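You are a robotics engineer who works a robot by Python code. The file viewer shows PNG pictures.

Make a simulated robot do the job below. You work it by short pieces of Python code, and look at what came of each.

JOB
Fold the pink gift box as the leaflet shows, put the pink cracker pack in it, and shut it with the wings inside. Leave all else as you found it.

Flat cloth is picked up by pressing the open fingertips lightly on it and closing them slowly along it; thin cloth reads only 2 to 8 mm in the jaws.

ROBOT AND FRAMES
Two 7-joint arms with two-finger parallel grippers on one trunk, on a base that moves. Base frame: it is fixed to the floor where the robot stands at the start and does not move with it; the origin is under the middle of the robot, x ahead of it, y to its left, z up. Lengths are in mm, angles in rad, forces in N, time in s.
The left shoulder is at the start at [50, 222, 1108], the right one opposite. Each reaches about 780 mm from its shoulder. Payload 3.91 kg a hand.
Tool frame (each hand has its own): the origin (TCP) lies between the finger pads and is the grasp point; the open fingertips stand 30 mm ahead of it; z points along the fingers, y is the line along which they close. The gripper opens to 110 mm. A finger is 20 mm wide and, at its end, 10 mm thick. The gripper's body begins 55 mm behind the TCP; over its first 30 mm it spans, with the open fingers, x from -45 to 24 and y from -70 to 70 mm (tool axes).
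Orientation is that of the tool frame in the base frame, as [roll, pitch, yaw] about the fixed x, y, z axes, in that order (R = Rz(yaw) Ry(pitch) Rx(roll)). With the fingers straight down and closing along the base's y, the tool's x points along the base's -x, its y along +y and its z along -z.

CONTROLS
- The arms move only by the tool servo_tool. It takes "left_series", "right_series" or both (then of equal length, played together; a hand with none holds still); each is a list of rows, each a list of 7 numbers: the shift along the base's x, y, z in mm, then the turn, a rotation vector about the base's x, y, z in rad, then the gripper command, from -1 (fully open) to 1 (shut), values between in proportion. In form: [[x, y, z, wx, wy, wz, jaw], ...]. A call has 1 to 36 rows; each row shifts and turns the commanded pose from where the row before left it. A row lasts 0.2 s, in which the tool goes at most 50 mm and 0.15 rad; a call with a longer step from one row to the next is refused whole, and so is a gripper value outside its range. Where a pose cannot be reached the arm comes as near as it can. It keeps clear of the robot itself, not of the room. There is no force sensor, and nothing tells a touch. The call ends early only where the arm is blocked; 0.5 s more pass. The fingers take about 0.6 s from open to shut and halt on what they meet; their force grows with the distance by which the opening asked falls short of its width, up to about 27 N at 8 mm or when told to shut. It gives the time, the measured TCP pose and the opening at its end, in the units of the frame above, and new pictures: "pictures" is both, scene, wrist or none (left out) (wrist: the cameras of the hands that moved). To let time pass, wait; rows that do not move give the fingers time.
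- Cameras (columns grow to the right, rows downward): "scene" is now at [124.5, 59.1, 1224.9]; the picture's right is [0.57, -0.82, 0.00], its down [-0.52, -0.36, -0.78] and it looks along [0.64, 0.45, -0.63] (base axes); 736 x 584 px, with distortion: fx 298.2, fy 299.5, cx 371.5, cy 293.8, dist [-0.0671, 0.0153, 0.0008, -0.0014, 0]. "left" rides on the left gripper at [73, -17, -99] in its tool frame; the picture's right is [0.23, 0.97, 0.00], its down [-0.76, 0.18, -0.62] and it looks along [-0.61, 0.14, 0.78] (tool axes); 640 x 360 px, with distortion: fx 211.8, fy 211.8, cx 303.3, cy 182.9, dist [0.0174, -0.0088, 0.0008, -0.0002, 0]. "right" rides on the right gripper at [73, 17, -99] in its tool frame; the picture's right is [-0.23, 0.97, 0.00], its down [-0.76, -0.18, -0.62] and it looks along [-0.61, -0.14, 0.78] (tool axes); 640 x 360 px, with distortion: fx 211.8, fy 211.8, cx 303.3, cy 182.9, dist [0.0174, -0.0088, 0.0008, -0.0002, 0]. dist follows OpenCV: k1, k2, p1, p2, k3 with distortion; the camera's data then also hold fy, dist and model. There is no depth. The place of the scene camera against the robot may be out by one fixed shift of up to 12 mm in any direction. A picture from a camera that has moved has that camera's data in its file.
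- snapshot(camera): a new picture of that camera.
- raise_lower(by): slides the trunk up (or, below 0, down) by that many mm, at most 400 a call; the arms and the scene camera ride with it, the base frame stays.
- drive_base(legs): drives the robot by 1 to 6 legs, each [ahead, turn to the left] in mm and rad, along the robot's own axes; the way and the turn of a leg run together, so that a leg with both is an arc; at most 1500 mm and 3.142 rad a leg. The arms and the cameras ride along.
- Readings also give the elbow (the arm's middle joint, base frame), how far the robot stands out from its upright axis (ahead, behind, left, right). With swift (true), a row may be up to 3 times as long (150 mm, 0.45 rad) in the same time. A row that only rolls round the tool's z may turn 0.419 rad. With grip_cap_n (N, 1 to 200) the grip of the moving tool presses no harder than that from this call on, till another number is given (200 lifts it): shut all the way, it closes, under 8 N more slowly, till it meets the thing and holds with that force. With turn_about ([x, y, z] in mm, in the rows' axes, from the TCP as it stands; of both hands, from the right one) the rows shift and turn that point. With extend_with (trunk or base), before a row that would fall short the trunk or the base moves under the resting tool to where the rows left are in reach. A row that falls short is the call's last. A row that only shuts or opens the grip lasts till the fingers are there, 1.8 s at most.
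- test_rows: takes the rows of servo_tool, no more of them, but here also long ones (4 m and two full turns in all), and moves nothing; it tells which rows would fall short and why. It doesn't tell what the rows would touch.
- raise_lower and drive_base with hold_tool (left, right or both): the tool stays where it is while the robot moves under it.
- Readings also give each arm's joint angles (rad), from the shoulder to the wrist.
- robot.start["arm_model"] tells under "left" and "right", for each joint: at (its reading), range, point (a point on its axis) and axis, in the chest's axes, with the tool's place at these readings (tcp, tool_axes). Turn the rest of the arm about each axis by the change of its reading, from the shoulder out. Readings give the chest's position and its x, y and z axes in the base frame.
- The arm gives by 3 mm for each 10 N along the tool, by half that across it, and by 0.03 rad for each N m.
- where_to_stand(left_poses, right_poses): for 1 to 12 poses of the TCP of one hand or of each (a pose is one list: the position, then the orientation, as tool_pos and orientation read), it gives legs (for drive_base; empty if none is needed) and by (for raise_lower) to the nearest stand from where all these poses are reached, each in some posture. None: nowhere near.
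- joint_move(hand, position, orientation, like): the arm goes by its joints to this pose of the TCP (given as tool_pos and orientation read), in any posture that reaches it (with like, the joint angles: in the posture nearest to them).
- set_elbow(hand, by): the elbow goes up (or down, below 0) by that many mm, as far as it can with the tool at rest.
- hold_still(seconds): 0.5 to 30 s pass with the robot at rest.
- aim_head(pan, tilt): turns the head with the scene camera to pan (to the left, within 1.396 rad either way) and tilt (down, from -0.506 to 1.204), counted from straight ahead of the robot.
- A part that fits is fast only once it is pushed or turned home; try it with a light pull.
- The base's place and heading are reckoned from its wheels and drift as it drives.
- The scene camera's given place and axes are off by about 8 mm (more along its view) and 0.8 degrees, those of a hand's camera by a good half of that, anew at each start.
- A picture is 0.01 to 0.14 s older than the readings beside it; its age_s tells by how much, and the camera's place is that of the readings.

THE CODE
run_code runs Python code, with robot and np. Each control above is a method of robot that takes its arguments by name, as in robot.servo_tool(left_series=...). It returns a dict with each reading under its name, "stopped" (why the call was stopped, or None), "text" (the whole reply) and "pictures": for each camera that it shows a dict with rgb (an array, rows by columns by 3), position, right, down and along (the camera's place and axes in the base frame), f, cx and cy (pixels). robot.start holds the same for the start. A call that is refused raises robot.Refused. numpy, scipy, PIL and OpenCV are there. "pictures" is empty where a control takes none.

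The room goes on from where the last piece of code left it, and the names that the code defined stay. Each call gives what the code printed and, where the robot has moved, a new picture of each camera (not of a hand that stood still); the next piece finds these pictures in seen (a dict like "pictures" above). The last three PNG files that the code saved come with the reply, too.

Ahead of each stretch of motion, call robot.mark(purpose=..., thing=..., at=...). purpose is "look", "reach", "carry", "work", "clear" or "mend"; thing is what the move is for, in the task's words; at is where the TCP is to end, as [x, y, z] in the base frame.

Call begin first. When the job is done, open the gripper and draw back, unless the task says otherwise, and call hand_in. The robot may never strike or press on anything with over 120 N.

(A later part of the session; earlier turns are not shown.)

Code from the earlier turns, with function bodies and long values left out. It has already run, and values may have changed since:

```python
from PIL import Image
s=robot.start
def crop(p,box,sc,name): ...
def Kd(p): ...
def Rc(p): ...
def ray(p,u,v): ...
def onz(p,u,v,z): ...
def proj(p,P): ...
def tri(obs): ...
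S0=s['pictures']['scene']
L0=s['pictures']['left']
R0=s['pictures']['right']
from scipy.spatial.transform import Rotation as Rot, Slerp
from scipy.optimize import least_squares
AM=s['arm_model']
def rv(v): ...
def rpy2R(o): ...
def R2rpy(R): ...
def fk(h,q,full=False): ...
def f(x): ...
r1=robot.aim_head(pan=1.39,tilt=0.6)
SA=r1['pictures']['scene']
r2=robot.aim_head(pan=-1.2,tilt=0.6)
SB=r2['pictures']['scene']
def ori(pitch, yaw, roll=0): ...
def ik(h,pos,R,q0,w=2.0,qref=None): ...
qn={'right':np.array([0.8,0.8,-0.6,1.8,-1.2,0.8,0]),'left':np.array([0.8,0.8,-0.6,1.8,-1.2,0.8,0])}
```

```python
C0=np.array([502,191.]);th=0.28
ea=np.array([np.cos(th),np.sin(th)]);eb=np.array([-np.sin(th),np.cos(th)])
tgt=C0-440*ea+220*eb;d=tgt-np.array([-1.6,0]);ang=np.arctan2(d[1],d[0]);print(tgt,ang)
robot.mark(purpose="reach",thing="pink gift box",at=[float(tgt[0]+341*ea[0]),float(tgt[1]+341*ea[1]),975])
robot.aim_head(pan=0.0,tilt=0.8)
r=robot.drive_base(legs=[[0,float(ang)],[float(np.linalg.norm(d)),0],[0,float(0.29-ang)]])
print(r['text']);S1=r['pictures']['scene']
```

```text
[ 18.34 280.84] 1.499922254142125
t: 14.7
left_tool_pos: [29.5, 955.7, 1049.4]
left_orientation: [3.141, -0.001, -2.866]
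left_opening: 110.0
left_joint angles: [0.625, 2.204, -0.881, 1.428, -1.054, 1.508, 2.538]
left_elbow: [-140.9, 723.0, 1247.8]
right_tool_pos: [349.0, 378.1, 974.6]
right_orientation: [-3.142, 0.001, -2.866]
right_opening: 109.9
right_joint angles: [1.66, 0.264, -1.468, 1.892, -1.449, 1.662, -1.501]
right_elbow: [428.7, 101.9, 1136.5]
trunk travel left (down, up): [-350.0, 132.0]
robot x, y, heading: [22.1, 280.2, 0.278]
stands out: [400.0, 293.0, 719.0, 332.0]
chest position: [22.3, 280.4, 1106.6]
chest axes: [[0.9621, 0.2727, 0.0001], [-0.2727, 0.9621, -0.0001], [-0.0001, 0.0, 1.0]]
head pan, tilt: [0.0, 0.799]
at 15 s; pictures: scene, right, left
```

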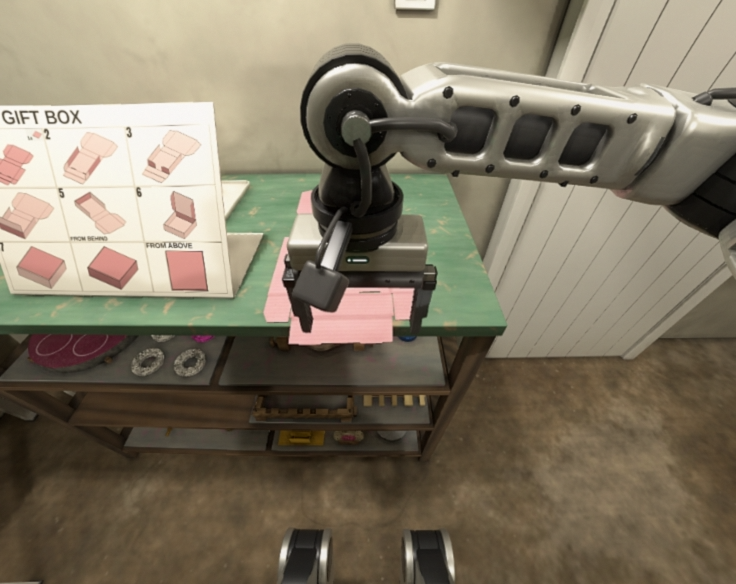

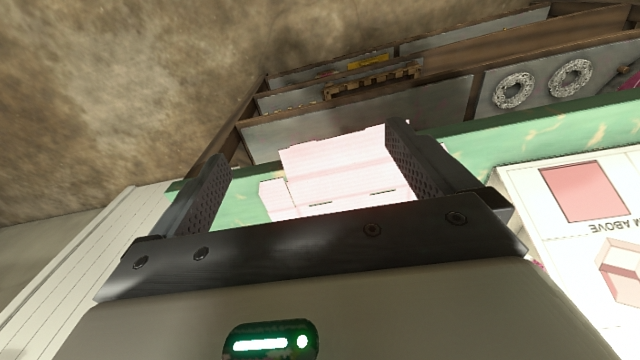

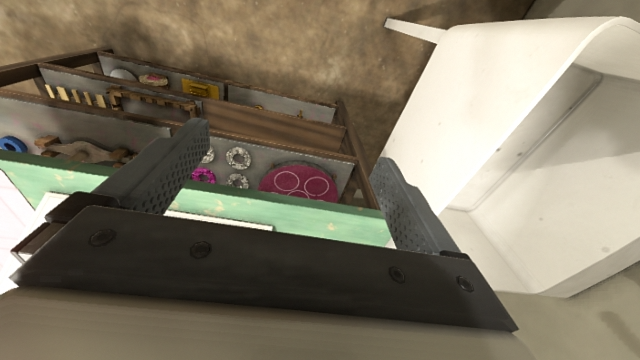

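```python
ST={'r':r}
def setW(r):
    global WO,WR
    ax=np.array(r['chest axes']);a=np.arctan2(ax[0][1],ax[0][0])
    WR=rv([0,0,a]);WO=np.array([r['chest position'][0],r['chest position'][1],0.])
setW(r)
def w2b(p): return np.array(p,float)@WR.T+WO
def b2w(p): return (np.array(p,float)-WO)@WR
def camW(p):
    q=dict(p);q['position']=b2w(p['position'])
    for k in('right','down','along'): q[k]=WR.T@np.array(p[k])
    return q
def meas(h,r=None):
    r=r or ST['r'];return b2w(r[h+'_tool_pos']),WR.T@rpy2R(r[h+'_orientation'])
def tipof(h,r=None):
    p,R=meas(h,r);return p+30*R[:,2]
CMD={}
def sync(h,jaw=None):
    p,R=meas(h);CMD[h]=[p,R,CMD[h][2] if jaw is None else jaw]
sync('left',-1);sync('right',-1)
def jw(o): return float(np.clip(1-o/55.,-1,1))
def dense(h,wps,n=40):
    # wps: list of (tip, R, jaw); straight + slerp between them
    p,R,j=CMD[h];t=p+30*R[:,2];out=[(t,R,j)]
    for t1,R1,j1 in wps:
        t1=np.array(t1,float);R1=R if R1 is None else R1;j1=j if j1 is None else j1
        w=Rot.from_matrix(R1@R.T).as_rotvec()
        for k in range(1,n+1):
            a=k/n;out.append((t+(t1-t)*a,rv(w*a)@R,j+(j1-j)*a))
        t,R,j=t1,R1,j1
    return out
def costs(D,v,w):
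    P=np.array([t-30*R[:,2] for t,R,j in D]);Rs=Rot.from_matrix(np.array([R for t,R,j in D]));J=np.array([j for t,R,j in D])
    c=np.maximum.reduce([np.linalg.norm(np.diff(P,axis=0),axis=1)/v,(Rs[1:]*Rs[:-1].inv()).magnitude()/w,np.abs(np.diff(J))/0.5])+1e-7
    return P,Rs,J,np.r_[0,np.cumsum(c)]
def plan(paths,v=35,w=0.13,ease=True,N=None):
    Z={h:costs(dense(h,wp),v,w) for h,wp in paths.items()}
    L=max(z[3][-1] for z in Z.values())
    n=N or max(1,int(np.ceil(L+(1 if ease and L>3 else 0))))
    st=np.ones(n)
    if ease and n>4: st[0]=st[-1]=0.5
    a=np.r_[0,np.cumsum(st)]/st.sum()
    rows={};ends={};poses={}
    for h,(P,Rs,J,c) in Z.items():
        x=np.clip(a*c[-1],0,c[-1]);Pi=np.array([np.interp(x,c,P[:,k]) for k in range(3)]).T;Ri=Slerp(c,Rs)(x);Ji=np.interp(x,c,J)
        rows[h]=[[*map(float,WR@(Pi[k+1]-Pi[k])),*map(float,WR@(Ri[k+1]*Ri[k].inv()).as_rotvec()),float(np.clip(Ji[k+1],-1,1))] for k in range(n)]
        ends[h]=[Pi[-1],Ri[-1].as_matrix(),float(Ji[-1])];poses[h]=(Pi,Ri)
    return rows,ends,poses
def report(hs):
    r=ST['r']
    for h in hs:
        p,R=meas(h);print(h,'tip',p+30*R[:,2],'err',p-CMD[h][0],'rot',np.degrees(Rot.from_matrix(R@CMD[h][1].T).as_rotvec()),'open',r[h+'_opening'],'q',r[h+'_joint angles'])
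    print('t',r['t'],'stopped',r['stopped'])
LOG=[]
def go(paths,v=35,w=0.13,pics='none',test=False,quiet=False,N=None,**kw):
    rows,ends,_=plan(paths,v,w,N=N)
    n=len(next(iter(rows.values())))
    if test:
        print(n,robot.test_rows(**{h+'_series':x[:36] for h,x in rows.items()})['text']);return
    for i in range(0,n,36):
        r=robot.servo_tool(**{h+'_series':x[i:i+36] for h,x in rows.items()},pictures=pics,**kw)
        ST['r']=r;LOG.append(r)
        if r['stopped']: break
    for h in ends: CMD[h]=ends[h]
    if not quiet or r['stopped']: report(paths)
    if r['stopped']: print(r['text']);raise RuntimeError('stopped')
    return r
def mark(pu,th,tip,R=None):
    p=np.array(tip,float)-(30*R[:,2] if R is not None else 0)
    robot.mark(purpose=pu,thing=th,at=[round(float(x),1) for x in w2b(p)])
print(meas('left'),meas('right'))
S1w=camW(S1)
for k,uv in {'flapL':(289.5,343),'flapR':(391,341.5),'corner':(505,326),'edgeL':(0,322),'leaf':(232.5,296.5),'earL':(264,321)}.items(): print(k,onz(S1w,*uv,835))
for k,uv in {'w1':(283,529),'w2':(452,530)}.items(): print(k,onz(S1w,*uv,100),onz(S1w,*uv,200))
t0=tipof('left');tl=np.array([370,215,905.])
pl=[(t0+(tl-t0)*a,ori(90-50*max(0,(a-.4)/.6),180-240*a),-1+2*a) for a in np.linspace(0,1,13)[1:]]
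t0=tipof('right');tr=np.array([590,35,925.])
pr=[(t0+(tr-t0)*a,ori(90-25*a,180-140*a),-1+2*a) for a in np.linspace(0,1,13)[1:]]
go({'left':pl,'right':pr},w=0.145,test=True)
```

```text
(array([ 191.08,  647.74, 1049.4 ]), array([[-1.,  0., -0.],
       [ 0.,  1.,  0.],
       [ 0.,  0., -1.]])) (array([340.96,   4.91, 974.6 ]), array([[-1.,  0.,  0.],
       [ 0.,  1.,  0.],
       [-0.,  0., -1.]]))
flapL [399.74 124.21 835.  ]
flapR [402.76 -31.45 835.  ]
corner [ 431.84 -218.59  835.  ]
edgeL [437.94 639.83 835.  ]
leaf [498.02 245.36 835.  ]
earL [442.7  174.51 835.  ]
w1 [232.85 265.06 100.  ] [224.19 241.13 200.  ]
w2 [ 229.55 -245.49  100.  ] [ 221.18 -223.56  200.  ]
31 left hand would fall short: row 21, 22, 23, 24, 25 (row 21: joint 4 at its end (1 is at the shoulder); short by 10.0 mm and 0.105 rad; another posture of the arm reaches the last pose; with extend_with the robot looks for a place from which the rows are in reach)
at 15 s; pictures: scene
```

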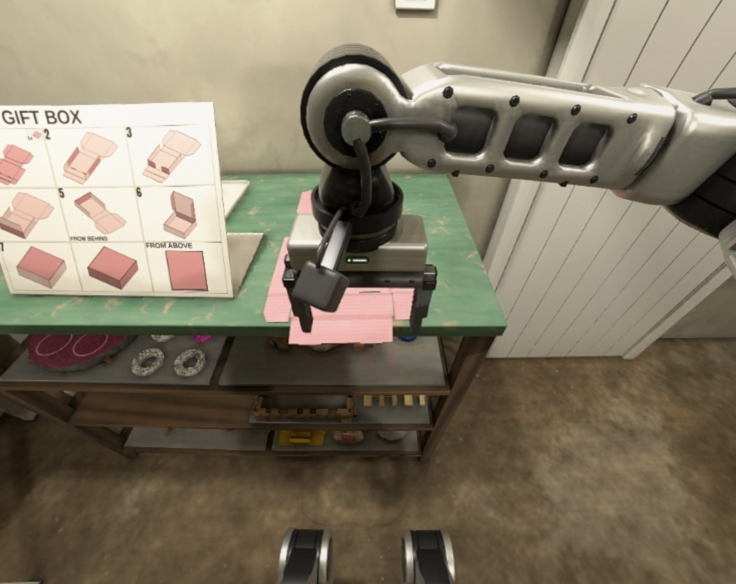

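```python
t0=tipof('left');tl=np.array([385,215,900.])
pl=[(t0+(tl-t0)*np.array([min(1,1.7*a),a,a])+np.array([25*np.sin(np.pi*a),0,0]),ori(90-50*max(0,(a-.55)/.45),180-240*a),-1+2*a) for a in np.linspace(0,1,21)[1:]]
go({'left':pl,'right':pr},w=0.145,test=True)
```

```text
32 every row is in reach
at 15 s; pictures: scene
```

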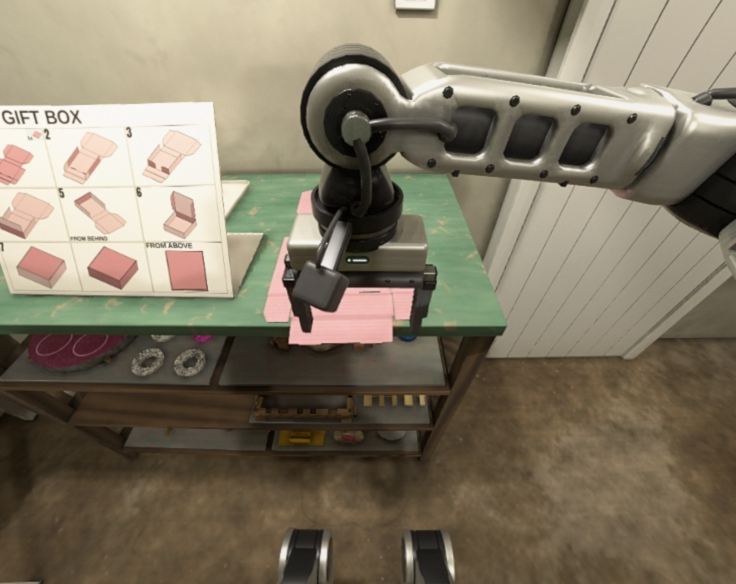

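```python
R1w=camW(seen['right']) if 'right' in seen else None
mark('reach','pink gift box',tr,ori(65,40))
r=go({'left':pl,'right':pr},w=0.145,pics='both')
V2={k:camW(p) for k,p in r['pictures'].items()}
print(r['text'])
```

```text
left tip [386.49 213.53 901.5 ] err [ 1.57 -1.44  1.52] rot [-0.05  0.17 -0.09] open 0.0 q [-0.195, 1.283, 0.094, 2.22, -1.41, 0.888, -0.597]
right tip [591.64  35.46 925.14] err [1.6  0.4  0.11] rot [ 0.07 -0.14  0.14] open 0.0 q [1.58, 0.176, -1.534, 1.173, -1.712, 1.19, 0.319]
t 21.5 stopped None
t: 21.5
left_tool_pos: [319.5, 607.3, 920.8]
left_orientation: [3.137, -0.872, -0.769]
left_opening: 0.0
left_joint angles: [-0.195, 1.283, 0.094, 2.22, -1.41, 0.888, -0.597]
left_elbow: [-65.0, 780.7, 1026.2]
right_tool_pos: [574.7, 465.3, 952.3]
right_orientation: [3.141, -0.439, 0.977]
right_opening: 0.0
right_joint angles: [1.58, 0.176, -1.534, 1.173, -1.712, 1.19, 0.319]
right_elbow: [426.0, 126.1, 1112.0]
left joints allow a turn about the tool's z of: [2.443, -5.76]
right joints allow a turn about the tool's z of: [2.618, -3.316]
trunk travel left (down, up): [-350.0, 132.0]
robot x, y, heading: [22.2, 280.2, 0.278]
stands out: [629.0, 293.0, 579.0, 317.0]
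chest position: [22.4, 279.2, 1108.9]
chest axes: [[0.9622, 0.2723, 0.0], [-0.2723, 0.9622, 0.0], [0.0, 0.0, 1.0]]
head pan, tilt: [0.0, 0.799]
at 22 s; pictures: scene, right, left
```

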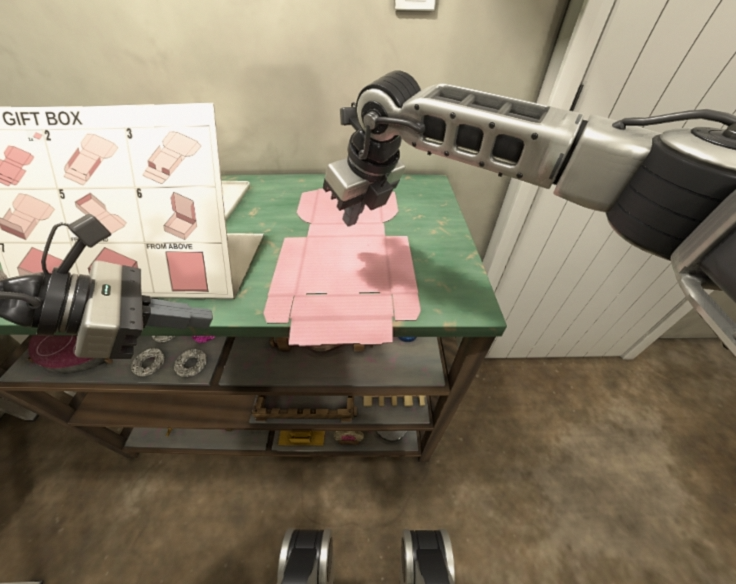

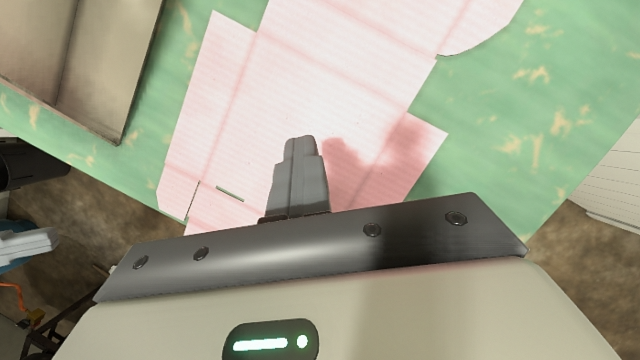

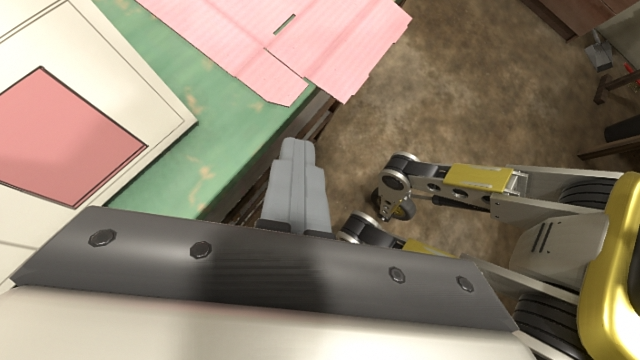

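```python
from PIL import ImageDraw
def zoom(p,box,sc,name,pts=None,lines=None,gain=None):
    a=p['rgb'] if isinstance(p,dict) else p
    im=Image.fromarray(a).crop(box);im=im.resize((int(im.width*sc),int(im.height*sc)),Image.BICUBIC)
    if gain:
        x=np.asarray(im).astype(float);x=np.clip((x-gain[0])*255/(gain[1]-gain[0]),0,255);im=Image.fromarray(x.astype(np.uint8))
    d=ImageDraw.Draw(im)
    T=lambda u,v:((u+.5-box[0])*sc,(v+.5-box[1])*sc)
    if lines is not None:
        for L in lines:
            L=np.array(L,float);Q=np.vstack([np.linspace(L[i],L[i+1],8) for i in range(len(L)-1)])
            if ((Q-p['position'])@p['along']).min()<10: continue
            d.line([T(*x) for x in proj(p,Q)],fill=(0,80,255),width=1)
    if pts is not None:
        for x in proj(p,pts):
            u,v=T(*x);d.ellipse([u-3,v-3,u+3,v+3],outline=(255,0,0))
    im.save(name)
def uz(box,sc,u,v): return (box[0]+u/sc-.5,box[1]+v/sc-.5)
zoom(V2['scene'],(190,170,450,360),5,'a.png');zoom(V2['right'],(100,0,540,250),3,'b.png');zoom(V2['left'],(130,0,430,190),4,'c.png')
```

```text
at 22 s; pictures: a.png, b.png, c.png
```

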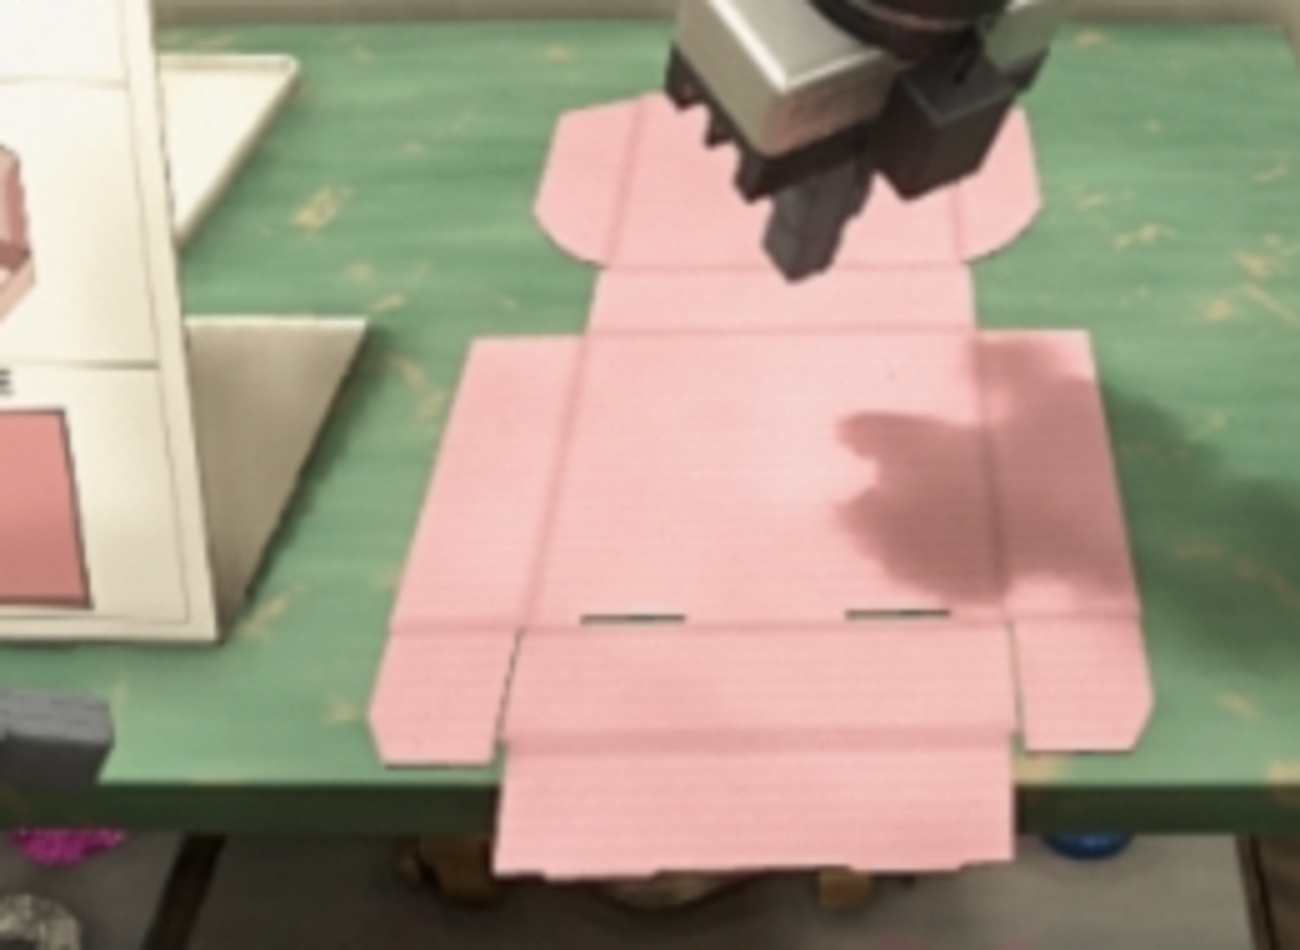

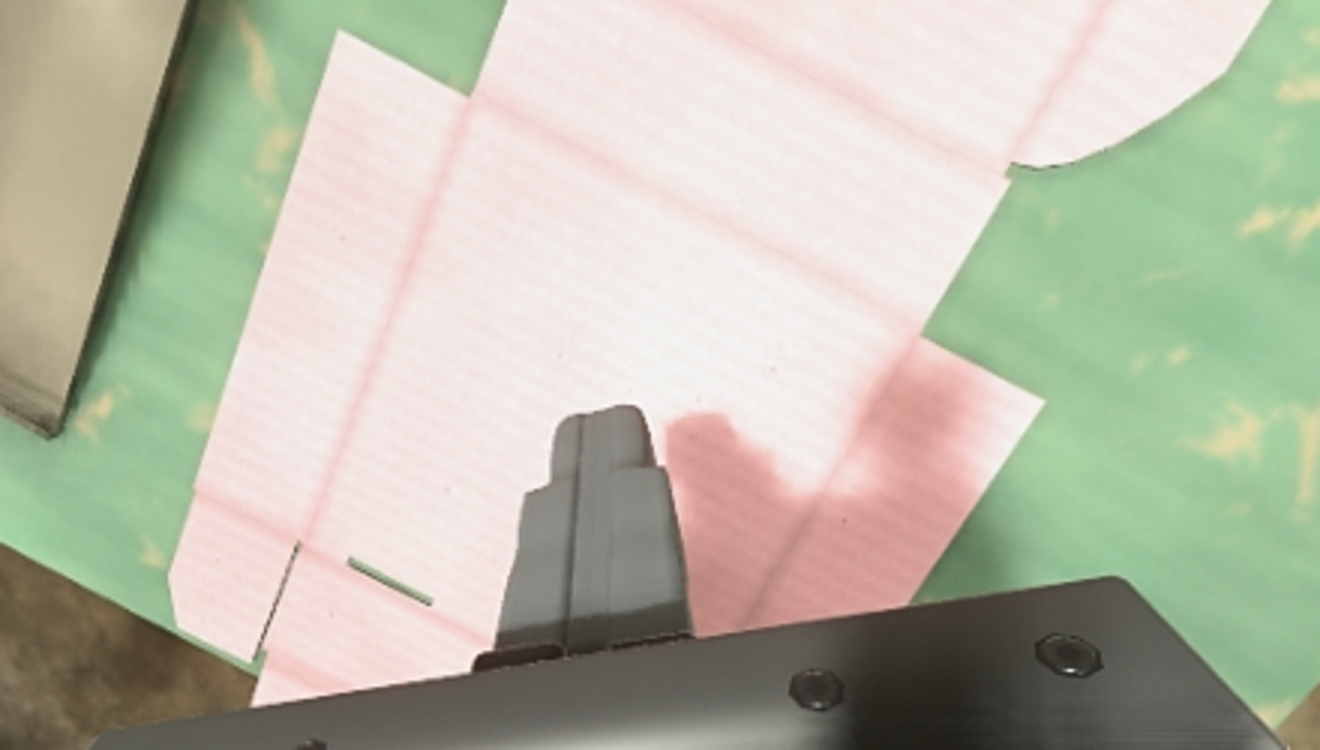

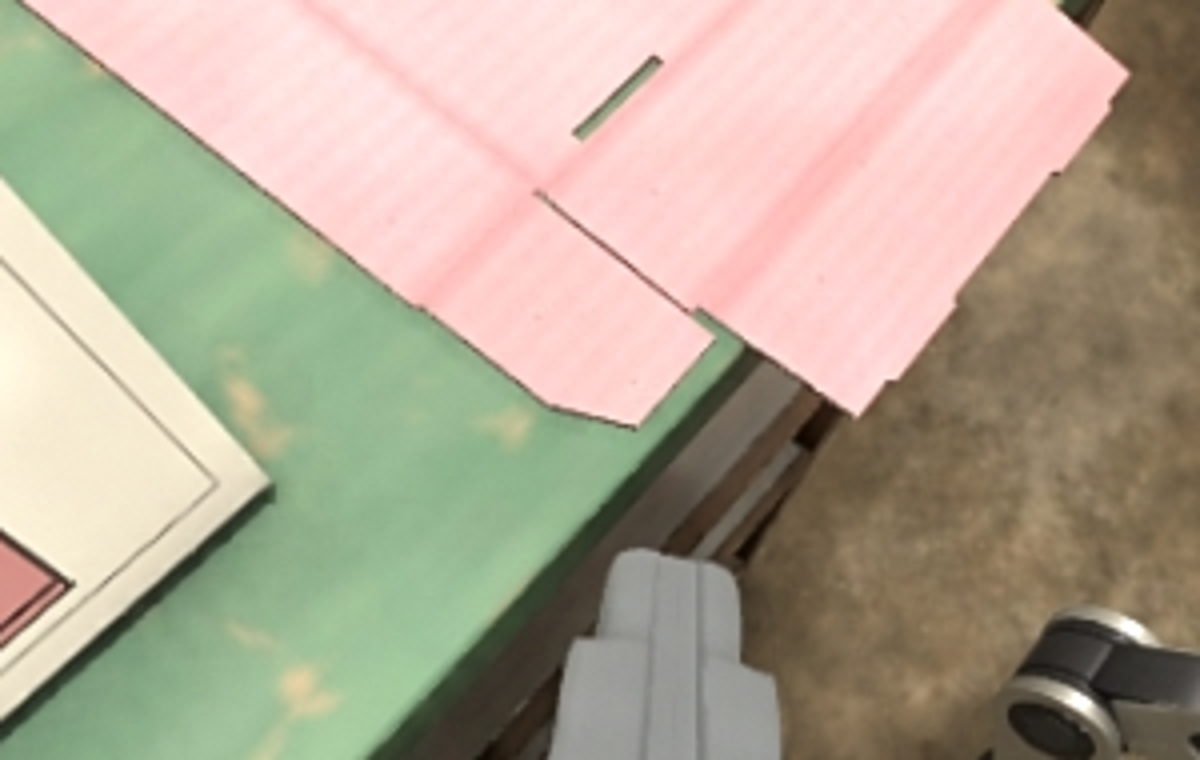

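```python
OBS=[]
def addobs(p,cam,stand,box,sc,d,sig):
    for k,uv in d.items(): OBS.append((p,cam,stand,k,np.array(uz(box,sc,*uv)),sig))
addobs(V2['scene'],'scene',1,(190,170),5,dict(sLB=(472,339),bBL=(586,336),bBR=(976,331),sRB=(1088,330),lFR=(966,262),lFL=(606,266),slLL=(582,620),slLR=(686,618),slRL=(846,614),slRR=(950,612),cL=(521,630),cR=(1011,621),eLi=(492,763),eLo=(384,764),eLc=(368,714),eRi=(1027,749),eRo=(1134,748),eRc=(1154,696),fL=(494,871),fR=(1013,859),wR2=(1042,204),wL2=(534,210),wL=(560,113)),0.6)
addobs(V2['right'],'right',1,(100,0),3,dict(sLB=(339,30),bBL=(470,97),bBR=(923,336),sRB=(1046,401),lFR=(1013,163),wR2=(1226,72),slLL=(349,561),slLR=(432,602),cL=(299,543),eLi=(254,661),eLo=(177,626),eLc=(168,577)),0.6)
addobs(V2['left'],'left',1,(130,0),4,dict(slLL=(577,136),slLR=(658,59),cL=(537,191),eLi=(715,340),eLo=(636,427),eLc=(549,405),fL=(857,417),fR=(1130,74)),0.6)
addobs(camW(S0),'scene',0,(230,170),5,dict(sLB=(339,311),sRB=(808,384),bBL=(421,321),bBR=(720,370),cL=(250,497),cR=(600,566),fL=(137,637),fR=(497,717),eLo=(110,556),eRi=(556,655),eRo=(640,669),slLL=(295,497),slLR=(367,513),slRL=(484,536),slRR=(563,552),lFR=(745,322),wL=(500,171),wR=(869,220),lBL=(573,168),lBR=(812,200)),0.7)
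addobs(camW(SA),'scene',0,(470,255),5,dict(sLB=(369,135),sRB=(943,462),bBL=(452,182),bBR=(819,390),cL=(215,286),cR=(586,545),fL=(61,368),fR=(400,645),eRi=(497,609),eRo=(590,682),eRc=(651,681),slLL=(260,307),slLR=(333,358),slRL=(454,442),slRR=(543,503),lFR=(873,346),wL=(602,58),wR=(1111,296),wR2=(1023,365),lBL=(692,82),lBR=(1024,238)),0.7)
addobs(camW(R0),'right',0,(420,60),4,dict(sRB=(526,740),bBR=(651,707),cR=(742,423),eRi=(776,284),eRo=(640,333),eRc=(591,396),slRR=(815,406),fR=(840,149),lFR=(637,766)),0.8)
addobs(camW(L0),'left',0,(0,120),4,dict(cL=(872,355),slLL=(835,365),slLR=(767,368),fL=(782,198),eLi=(833,268),eLo=(908,263)),0.8)
def corr(p,c):
    q=dict(p);R=Rc(p);q['position']=np.array(p['position'])+R@c[:3];R2=R@rv(c[3:6]/1000)
    q['right'],q['down'],q['along']=R2.T;return q
names=sorted({o[3] for o in OBS});P0={}
for o in OBS:
    if o[3] not in P0: P0[o[3]]=onz(o[0],*o[4],835)[:2]
FIX=[]
for h,uv in(('right',(299.5,135.5)),('left',(298.5,138.2))):
    p,R=meas(h);FIX.append((V2[h],h,p+R@[9.3,0,29.3],np.array(uv),1.5))
ci={'scene':0,'right':1,'left':2}
def unpack(x): return x[:18].reshape(3,6),x[18:21],x[21],x[22],x[23:26],x[26:].reshape(-1,2)
def getcam(p,cam,cs,sh):
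    q=corr(p,cs[ci[cam]])
    if cam=='scene': q['position']=q['position']+sh
    return q
def res(x,verbose=False):
    cs,od,z,zf,sh,P=unpack(x);out=[]
    for p,cam,st,k,uv,sg in OBS:
        X=np.r_[P[names.index(k)],z+(zf if k in('fL','fR') else 0)]
        if st==0: X=rv([0,0,od[2]/1000])@X+[od[0],od[1],0]
        e=(proj(getcam(p,cam,cs,sh),X)[0]-uv);out+=list(e/sg)
        if verbose and np.abs(e).max()>1.2: print(cam,st,k,e)
    for p,cam,X,uv,sg in FIX:
        e=proj(getcam(p,cam,cs,sh),X)[0]-uv;out+=list(e/sg)
        if verbose: print('fix',cam,e)
    out+=list(cs[0]/[4,4,6,8,8,8])+list(cs[1]/[2.5,2.5,3.5,5,5,5])+list(cs[2]/[2.5,2.5,3.5,5,5,5])+list(od/[8,8,15])+[zf/2]+list(sh/5)
    return np.array(out)
x0=np.r_[np.zeros(21),835,0,0,0,0,np.array([P0[k] for k in names]).ravel()]
sol=least_squares(res,x0,loss='soft_l1');cs,od,z,zf,sh,P=unpack(sol.x);res(sol.x,True)
cov=np.linalg.inv(sol.jac.T@sol.jac);print(cs,od,z,np.sqrt(cov[21,21]),zf,sh)
PT=dict(zip(names,P))
O=(PT['cL']+PT['cR'])/2;du=(PT['bBL']+PT['bBR']+PT['lBL']+PT['lBR'])/4-(PT['fL']+PT['fR']+PT['cL']+PT['cR'])/4;du/=np.linalg.norm(du);dv=np.array([-du[1],du[0]])
print(O,np.degrees(np.arctan2(du[1],du[0])))
for k in names: print(k,PT[k],np.array([(PT[k]-O)@du,(PT[k]-O)@dv]))
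```

```text
fix right [0.07 0.78]
fix left [ 1.34 -0.16]
[[ 4.36  0.64 -4.88 -9.75  0.17 -8.17]
 [ 1.16  5.28 -2.14  3.   -0.32 -7.95]
 [ 4.79 -1.27  2.51 -1.08  1.06 -3.21]] [1.79 0.19 4.03] 843.7012276641802 1.8095592207490692 -0.04501594038855557 [0.84 0.21 1.85]
[490.48  44.27] 2.054313146425564
bBL [658.84 133.89] [171.47  83.53]
bBR [664.82 -34.82] [171.4  -85.29]
cL [487.89 129.27] [ 0.46 85.03]
cR [493.06 -40.72] [ -0.46 -85.03]
eLc [446.98 172.93] [-38.86 130.14]
eLi [429.08 127.98] [-58.36  85.85]
eLo [427.84 162.45] [-58.36 120.35]
eRc [457.19 -87.59] [ -37.99 -130.59]
eRi [435.77 -44.31] [-57.84 -86.57]
eRo [436.54 -78.53] [ -58.31 -120.8 ]
fL [387.55 118.68] [-100.19   78.05]
fR [393.42 -38.54] [-99.96 -79.29]
lBL [876.45 138.61] [389.11  80.44]
lBR [880.23 -21.71] [387.14 -79.91]
lFL [712.78 132.86] [225.34  80.56]
lFR [719.41 -29.53] [226.14 -81.96]
sLB [656.47 181.49] [170.8  131.18]
sRB [666.21 -81.52] [ 171.12 -132.01]
slLL [491.95 108.61] [ 3.78 64.25]
slLR [493.28  72.4 ] [ 3.81 28.01]
slRL [495.78  16.39] [  4.3  -28.05]
slRR [497.2  -20.02] [  4.42 -64.5 ]
wL [855.67 178.83] [369.78 121.38]
wL2 [760.67 174.56] [274.69 120.52]
wR [864.39 -62.91] [ 369.84 -120.51]
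wR2 [766.49 -67.82] [ 271.82 -121.92]
at 22 s; pictures: none, as the robot has not moved
```

```python
CS=cs.copy();SH=sh.copy()
def cal(p,cam): return getcam(camW(p),cam,CS,SH)
def calall(pics): return {k:cal(p,k) for k,p in pics.items() if k in ci}
V2c={k:getcam(p,k,CS,SH) for k,p in V2.items()}
for uv in((745,345),(400,730)): print(onz(V2c['left'],*uz((130,0),4,*uv),842))
for uv in((0,542),(250,676)): print(onz(V2c['right'],*uz((100,0),3,*uv),842))
print(onz(V2c['scene'],505,326,842),onz(V2c['scene'],*uz((190,170),5,200,784),842),onz(V2c['scene'],447,174,842),onz(V2c['scene'],*uz((190,170),5,219,640),844))
hp=np.r_[O+115*du,0]
mark('reach','pink gift box (hold its base)',hp+[0,0,845],ori(65,40))
go({'right':[(hp+[0,0,858],None,None)]},v=25)
r=go({'right':[(hp+[0,0,845],None,None)]},v=5,pics='both');V=calall(r['pictures'])
```

```text
[422.51 122.57 842.  ]
[419.14 256.73 842.  ]
[421.91 244.5  842.  ]
[421.8  127.46 842.  ]
[ 424.72 -222.26  842.  ] [420.05 220.97 842.  ] [ 977.52 -224.25  842.  ] [480.81 233.91 844.  ]
right tip [608.32  48.95 859.02] err [2.99 0.43 1.01] rot [0.09 0.02 0.48] open 0.0 q [1.468, 0.084, -1.574, 1.005, -1.758, 1.079, 0.25]
t 22.6 stopped None
right tip [605.18  49.63 846.57] err [-0.33  1.17  1.51] rot [ 0.07 -0.29  0.2 ] open 0.0 q [1.447, 0.08, -1.587, 1.0, -1.772, 1.056, 0.255]
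t 23.5 stopped None
at 23 s; pictures: scene, right
```

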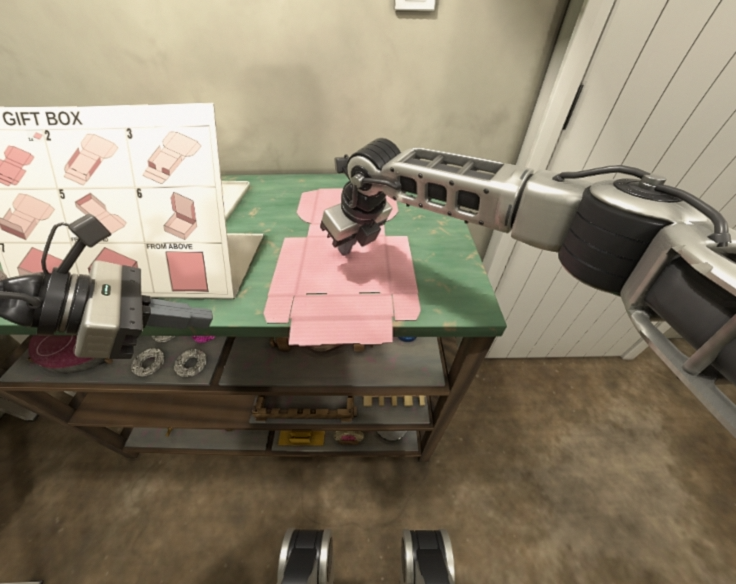

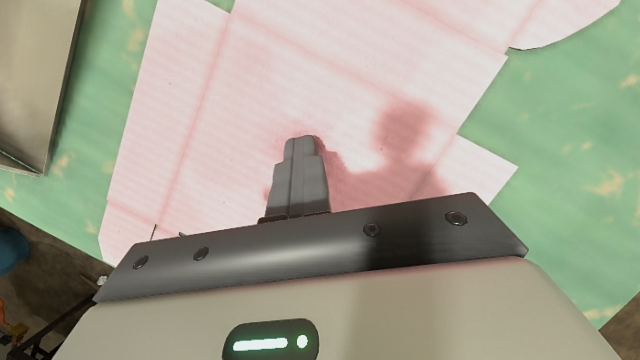

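```python
V3={k:camW(p) for k,p in r['pictures'].items()}
zoom(V['right'],(80,0,540,280),3,'a.png',pts=[np.r_[PT[k],843.7] for k in names if k not in('fL','fR')]+[tipof('right')])
p,R=meas('right');print(p,R)
for h in('right',):
    pf,Rf=fk(h,ST['r'][h+'_joint angles']);print(pf+[0,0,ST['r']['chest position'][2]],ST['r']['chest position'])
```

```text
[595.36  41.42 873.7 ] [[ 0.69  0.65  0.33]
 [ 0.58 -0.76  0.27]
 [ 0.43  0.   -0.9 ]]
[596.43  42.6  872.48] [22.3, 279.1, 1108.9]
at 23 s; pictures: a.png
```

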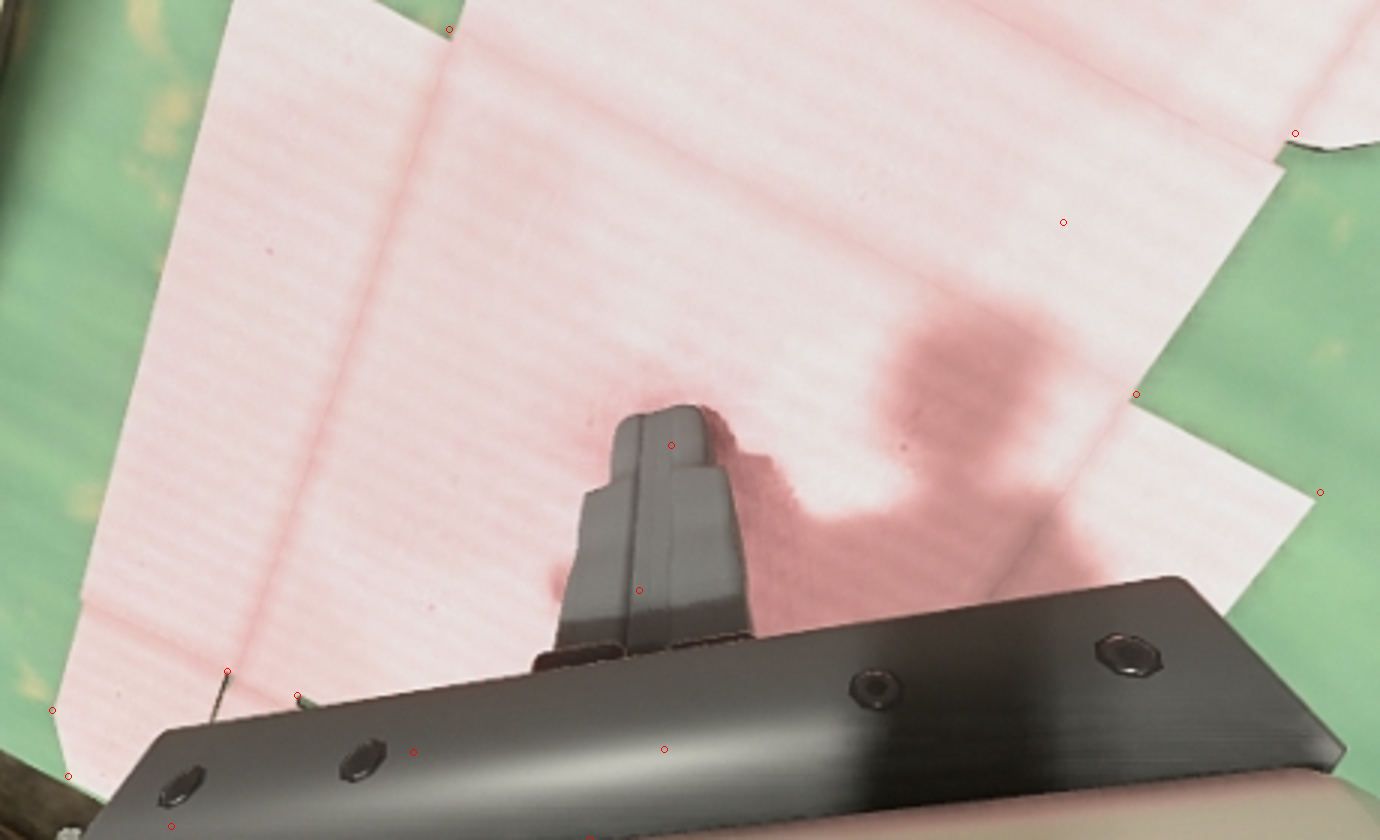

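```python
addobs(V3['right'],'right',1,(80,0),3,dict(bBL=(452,41),bBR=(1130,402),sRB=(1316,502),lFR=(1286,142),slLL=(299,701),cL=(228,676),eLo=(68,776),eLc=(54,712)),0.6)
views=[];
for o in OBS:
    if o[1]!='scene' and not any(o[0] is v for v in views): views.append(o[0])
nv=len(views)
def res2(x,verbose=False):
    cs,od,z,zf,sh,P=unpack(x[6*nv:]);vn=x[:6*nv].reshape(nv,6);out=[]
    for p,cam,st,k,uv,sg in OBS:
        X=np.r_[P[names.index(k)],z+(zf if k in('fL','fR') else 0)]
        if st==0: X=rv([0,0,od[2]/1000])@X+[od[0],od[1],0]
        c=getcam(p,cam,cs,sh)
        for i,v in enumerate(views):
            if v is p: c=corr(c,vn[i])
        e=(proj(c,X)[0]-uv);out+=list(e/sg)
        if verbose and np.abs(e).max()>1.2: print(cam,st,k,e)
    for p,cam,X,uv,sg in FIX: out+=list((proj(getcam(p,cam,cs,sh),X)[0]-uv)/sg)
    out+=list(cs[0]/[4,4,6,8,8,8])+list(cs[1]/[2.5,2.5,3.5,5,5,5])+list(cs[2]/[2.5,2.5,3.5,5,5,5])+list(od/[8,8,15])+[zf/2]+list(sh/5)+list((vn/[.8,.8,.8,3,3,3]).ravel())
    return np.array(out)
sol2=least_squares(res2,np.r_[np.zeros(6*nv),sol.x],loss='soft_l1');res2(sol2.x,True)
cs,od,z,zf,sh,P=unpack(sol2.x[6*nv:]);cov=np.linalg.inv(sol2.jac.T@sol2.jac);print(cs,od,z,np.sqrt(cov[6*nv+21,6*nv+21]),sh);print(sol2.x[:6*nv].reshape(nv,6))
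```

```text
[[  4.55   0.45  -4.77 -10.41   1.49  -6.94]
 [  1.13   5.2   -2.32   2.67  -0.61  -6.48]
 [  4.86  -1.11   2.61  -0.95   1.16  -0.55]] [2.13 0.16 3.75] 843.7700155027576 2.136361071205167 [0.23 1.12 2.02]
[[-0.15  0.35  0.38 -1.39 -0.21  0.57]
 [-0.13 -0.02  0.23 -0.06 -0.17  0.03]
 [-0.01 -0.14 -0.06  1.26 -0.03 -0.97]
 [-0.02  0.08 -0.09 -0.62 -0.17 -0.4 ]
 [ 0.22 -0.28 -0.56  1.95 -0.07 -1.14]]
at 23 s; pictures: none, as the robot has not moved
```

```python
CS=cs.copy();SH=sh.copy();PT=dict(zip(names,P))
hp2=np.array([482,0,843.])
mark('work','pink gift box (slide it to the table edge)',hp2,ori(65,38))
hp1=hp+[0,0,843];hm=hp1+(hp2-hp1)*0.3
go({'right':[(hp1,None,None)]},v=5)
r=go({'right':[(hm,ori(65,39.4),None)]},v=14,pics='both');V=calall(r['pictures'])
```

```text
right tip [605.    49.63 846.47] err [-0.45  1.1   3.41] rot [ 0.2  -0.18  0.22] open 0.0 q [1.445, 0.082, -1.587, 1.004, -1.772, 1.054, 0.255]
t 23.7 stopped None
right tip [569.42  36.28 845.62] err [0.95 2.15 2.51] rot [ 0.42 -0.3   0.36] open 0.0 q [1.454, 0.213, -1.614, 1.276, -1.841, 1.061, 0.431]
t 24.7 stopped None
at 25 s; pictures: scene, right
```

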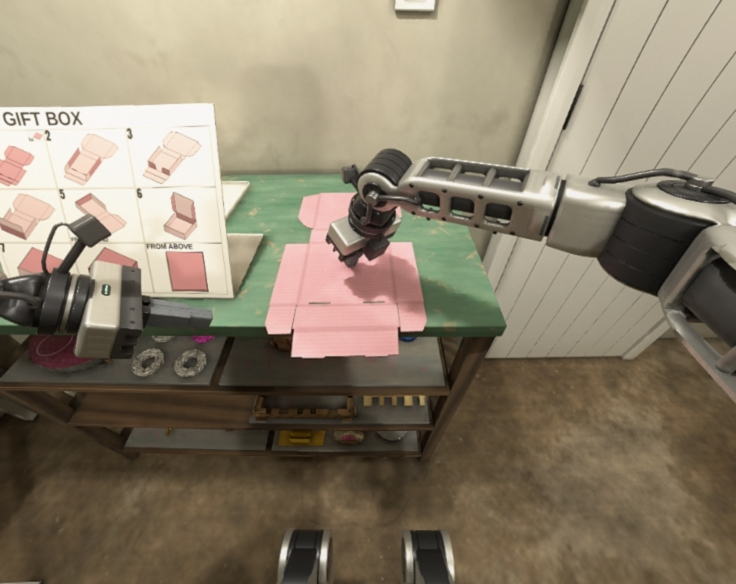

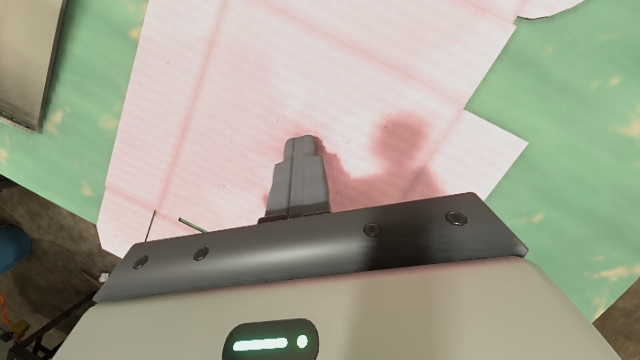

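```python
ZB=843.0
BOX=dict(o=np.r_[O,ZB],th=np.degrees(np.arctan2(du[1],du[0])),sL=0,sR=0,eL=0,eR=0,f=0,t1=0,t2=0,b=0,l=0,wL=0,wR=0)
def H(pt,ax,deg):
    R=rv(np.array(ax,float)*np.radians(deg));M=np.eye(4);M[:3,:3]=R;M[:3,3]=np.array(pt)-R@np.array(pt,float);return M
def frames(B):
    M0=np.eye(4);M0[:3,:3]=rv([0,0,np.radians(B['th'])])@rv([np.radians(B.get('rx',0)),np.radians(B.get('ry',0)),0]);M0[:3,3]=B['o']
    F={'base':M0}
    F['sL']=M0@H([0,84.5,0],[1,0,0],B['sL']);F['sR']=M0@H([0,-84.5,0],[-1,0,0],B['sR'])
    F['eL']=F['sL']@H([0.5,0,0],[0,1,0],B['eL']);F['eR']=F['sR']@H([0.5,0,0],[0,1,0],B['eR'])
    F['f']=M0@H([-1,0,0],[0,1,0],B['f']);F['t1']=F['f']@H([-49.5,0,0],[0,1,0],B['t1']);F['t2']=F['t1']@H([-54.5,0,0],[0,1,0],B['t2'])
    F['b']=M0@H([173,0,0],[0,-1,0],B['b']);F['l']=F['b']@H([222,0,0],[0,-1,0],B['l'])
    F['wL']=F['l']@H([0,80.5,0],[1,0,0],B['wL']);F['wR']=F['l']@H([0,-80.5,0],[-1,0,0],B['wR']);return F
mir=lambda L:[(u,-v) for u,v in L]
PAN={'base':[(-1,84.5),(173,84.5),(173,-84.5),(-1,-84.5)],'sL':[(.5,84.5),(.5,131.7),(171.2,131.7),(171.2,84.5)],'eL':[(.5,86.2),(.5,130.4),(-38.4,130.4),(-58.2,120.6),(-58.2,86.2)],
'f':[(-1,84.3),(-49.5,84.3),(-49.5,-84.3),(-1,-84.3)],'t1':[(-49.5,82),(-54.5,82),(-54.5,-82),(-49.5,-82)],'t2':[(-54.5,81.5),(-100,78.7),(-100,-78.7),(-54.5,-81.5)],
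'b':[(173,84.5),(222,84.5),(222,-84.5),(173,-84.5)],'l':[(222,80.5),(388,80.5),(388,-80.5),(222,-80.5)],'wL':[(226,80.5),(231,92),(249,108),(273,121.2),(370,121.2),(386,80.5)]}
PAN['sR']=mir(PAN['sL']);PAN['eR']=mir(PAN['eL']);PAN['wR']=mir(PAN['wL'])
def bp(B,k,u,v,w=0,F=None): return ((F or frames(B))[k]@[u,v,w,1])[:3]
def outline(B):
    F=frames(B);L=[[bp(B,k,u,v,0,F) for u,v in P+P[:1]] for k,P in PAN.items()]
    L+=[[bp(B,'base',4.1,sg*28,0,F),bp(B,'base',4.1,sg*64.4,0,F)] for sg in(1,-1)];return L
KP={'sLB':('sL',171.2,131.7),'sRB':('sR',171.2,-131.7),'sLF':('sL',.5,131.2),'sRF':('sR',.5,-131.2),'bBL':('base',171.4,84.4),'bBR':('base',171.4,-84.4),'cL':('base',0,85),'cR':('base',0,-85),'slLL':('base',4.1,64.4),'slLR':('base',4.1,28),'slRL':('base',4.1,-28),'slRR':('base',4.1,-64.4),
'eLi':('eL',-58.2,86.2),'eLo':('eL',-58.2,120.6),'eLc':('eL',-38.4,130.4),'eRi':('eR',-58.2,-86.2),'eRo':('eR',-58.2,-120.6),'eRc':('eR',-38.4,-130.4),'fL':('t2',-100,78.7),'fR':('t2',-100,-78.7),
'lFL':('l',225.7,81.2),'lFR':('l',225.7,-81.2),'lBL':('l',388,80.2),'lBR':('l',388,-80.2),'wL':('wL',369.8,121),'wR':('wR',369.8,-121),'wL2':('wL',273,121.2),'wR2':('wR',273,-121.2)}
def fitbox(obs,free,B=None):
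    B=dict(B or BOX)
    def mk(x):
        C=dict(B);C['o']=B['o'].copy()
        for k,a in zip(free,x):
            if k in'xyz': C['o']['xyz'.index(k)]=a
            else: C[k]=a
        return C
    def f(x):
        C=mk(x);F=frames(C)
        return np.concatenate([proj(p,bp(C,*KP[k],0,F))[0]-uz(box,sc,*uv) for p,box,sc,d in obs for k,uv in d.items()])
    r=least_squares(f,[B['o']['xyz'.index(k)] if k in'xyz' else B.get(k,0) for k in free],loss='soft_l1')
    print({k:round(float(a),1) for k,a in zip(free,r.x)},'res',np.round(r.fun,1));return mk(r.x)
BOX=fitbox([(V['right'],(0,0),1,dict(bBR=(464.5,110),sRB=(529,143.5),cL=(154.5,210.5),slLL=(179,219),lFR=(518,16.5)))],['x','y','th'])
zoom(V['scene'],(230,170,470,380),5,'a.png',lines=outline(BOX))
```

```text
{'x': 467.6, 'y': 34.8, 'th': 1.9} res [-0.3 -0.8 -0.6 -0.4  1.6  0.1  0.9 -1.4 -0.1  2.1]
at 25 s; pictures: a.png
```

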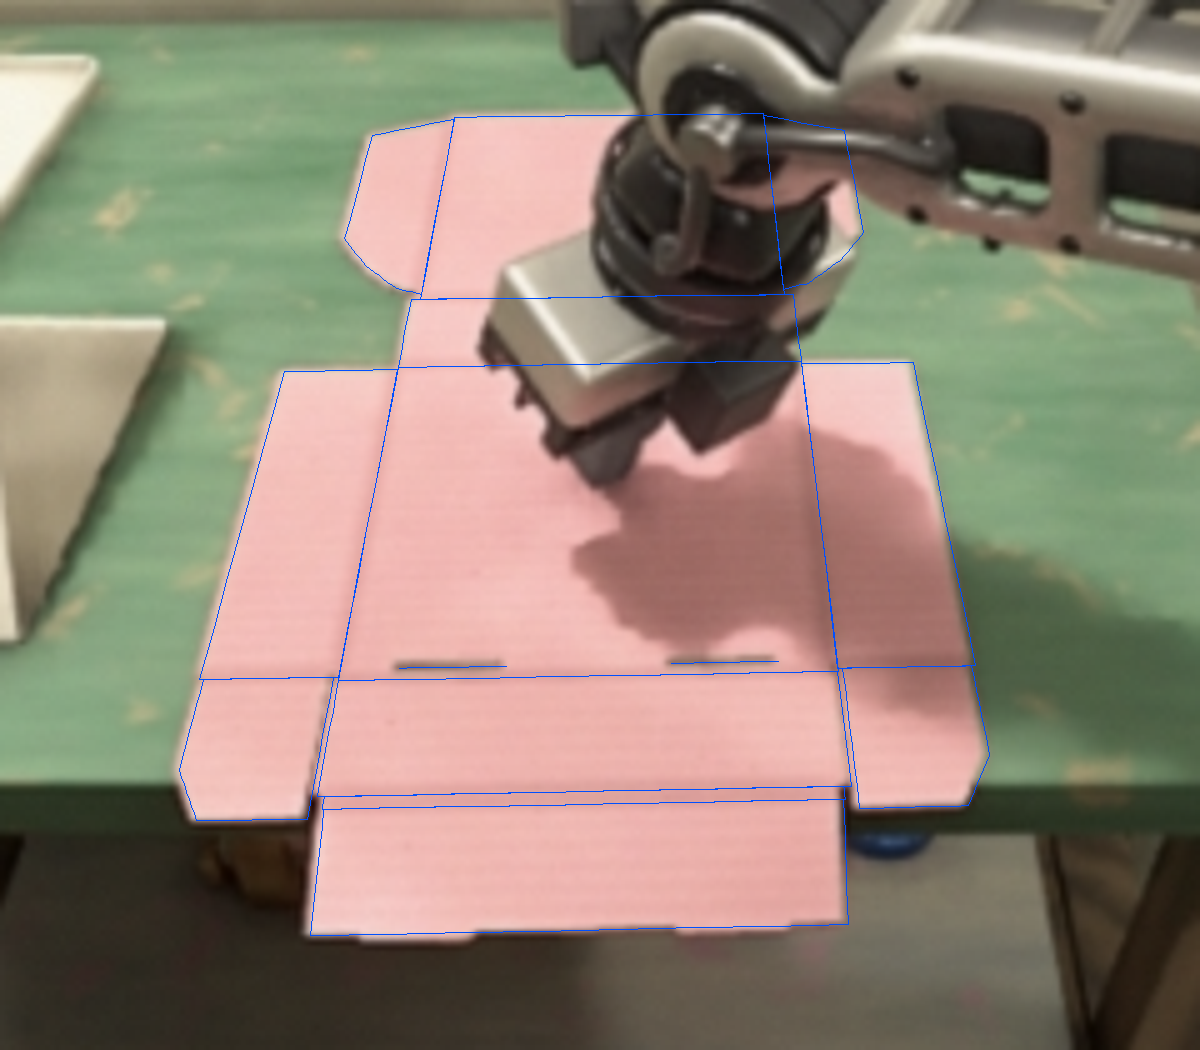

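```python
t=CMD['right'][0]+30*CMD['right'][1][:,2]
r=go({'right':[(np.r_[t[:2],841],None,None),(np.r_[t[:2]+[-50,-18],841],ori(65,38.6),None)]},v=12,pics='both');V=calall(r['pictures'])
```

```text
right tip [520.07  17.4  846.  ] err [1.29 1.37 4.81] rot [ 0.3  -0.84  0.04] open 0.0 q [1.484, 0.347, -1.665, 1.585, -1.93, 1.08, 0.656]
t 26.2 stopped None
at 26 s; pictures: scene, right
```

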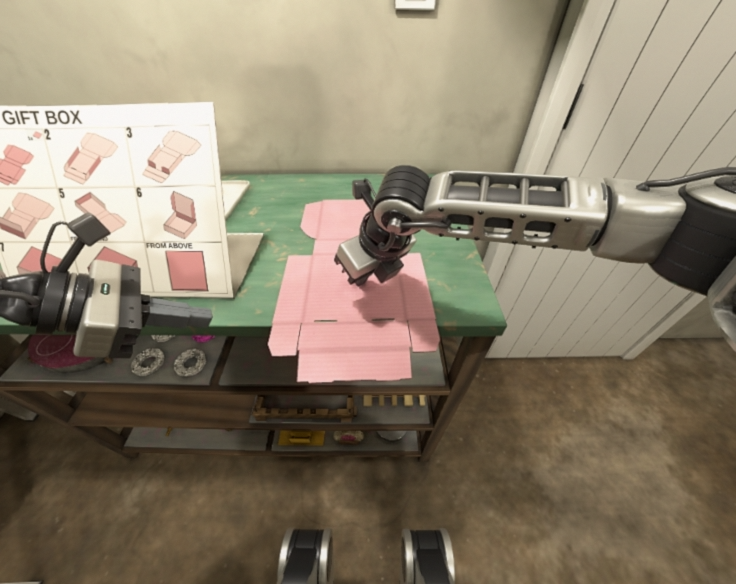

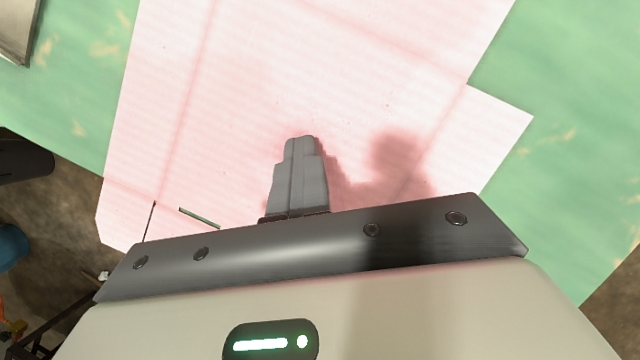

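```python
BOX=fitbox([(V['right'],(0,0),1,dict(bBR=(467,83),sRB=(534,116.5),cL=(155,202),slLL=(179.5,209),slLR=(220.5,228),eLc=(95,218)))],['x','y','th'])
zoom(V['scene'],(230,180,470,400),5,'a.png',lines=outline(BOX))
```

```text
{'x': 426.6, 'y': 20.0, 'th': 2.6} res [ 0.3  0.4  0.5 -0.3 -0.4  0.4 -0.4 -0.2 -0.6 -0.4  0.1  0.4]
at 26 s; pictures: a.png
```

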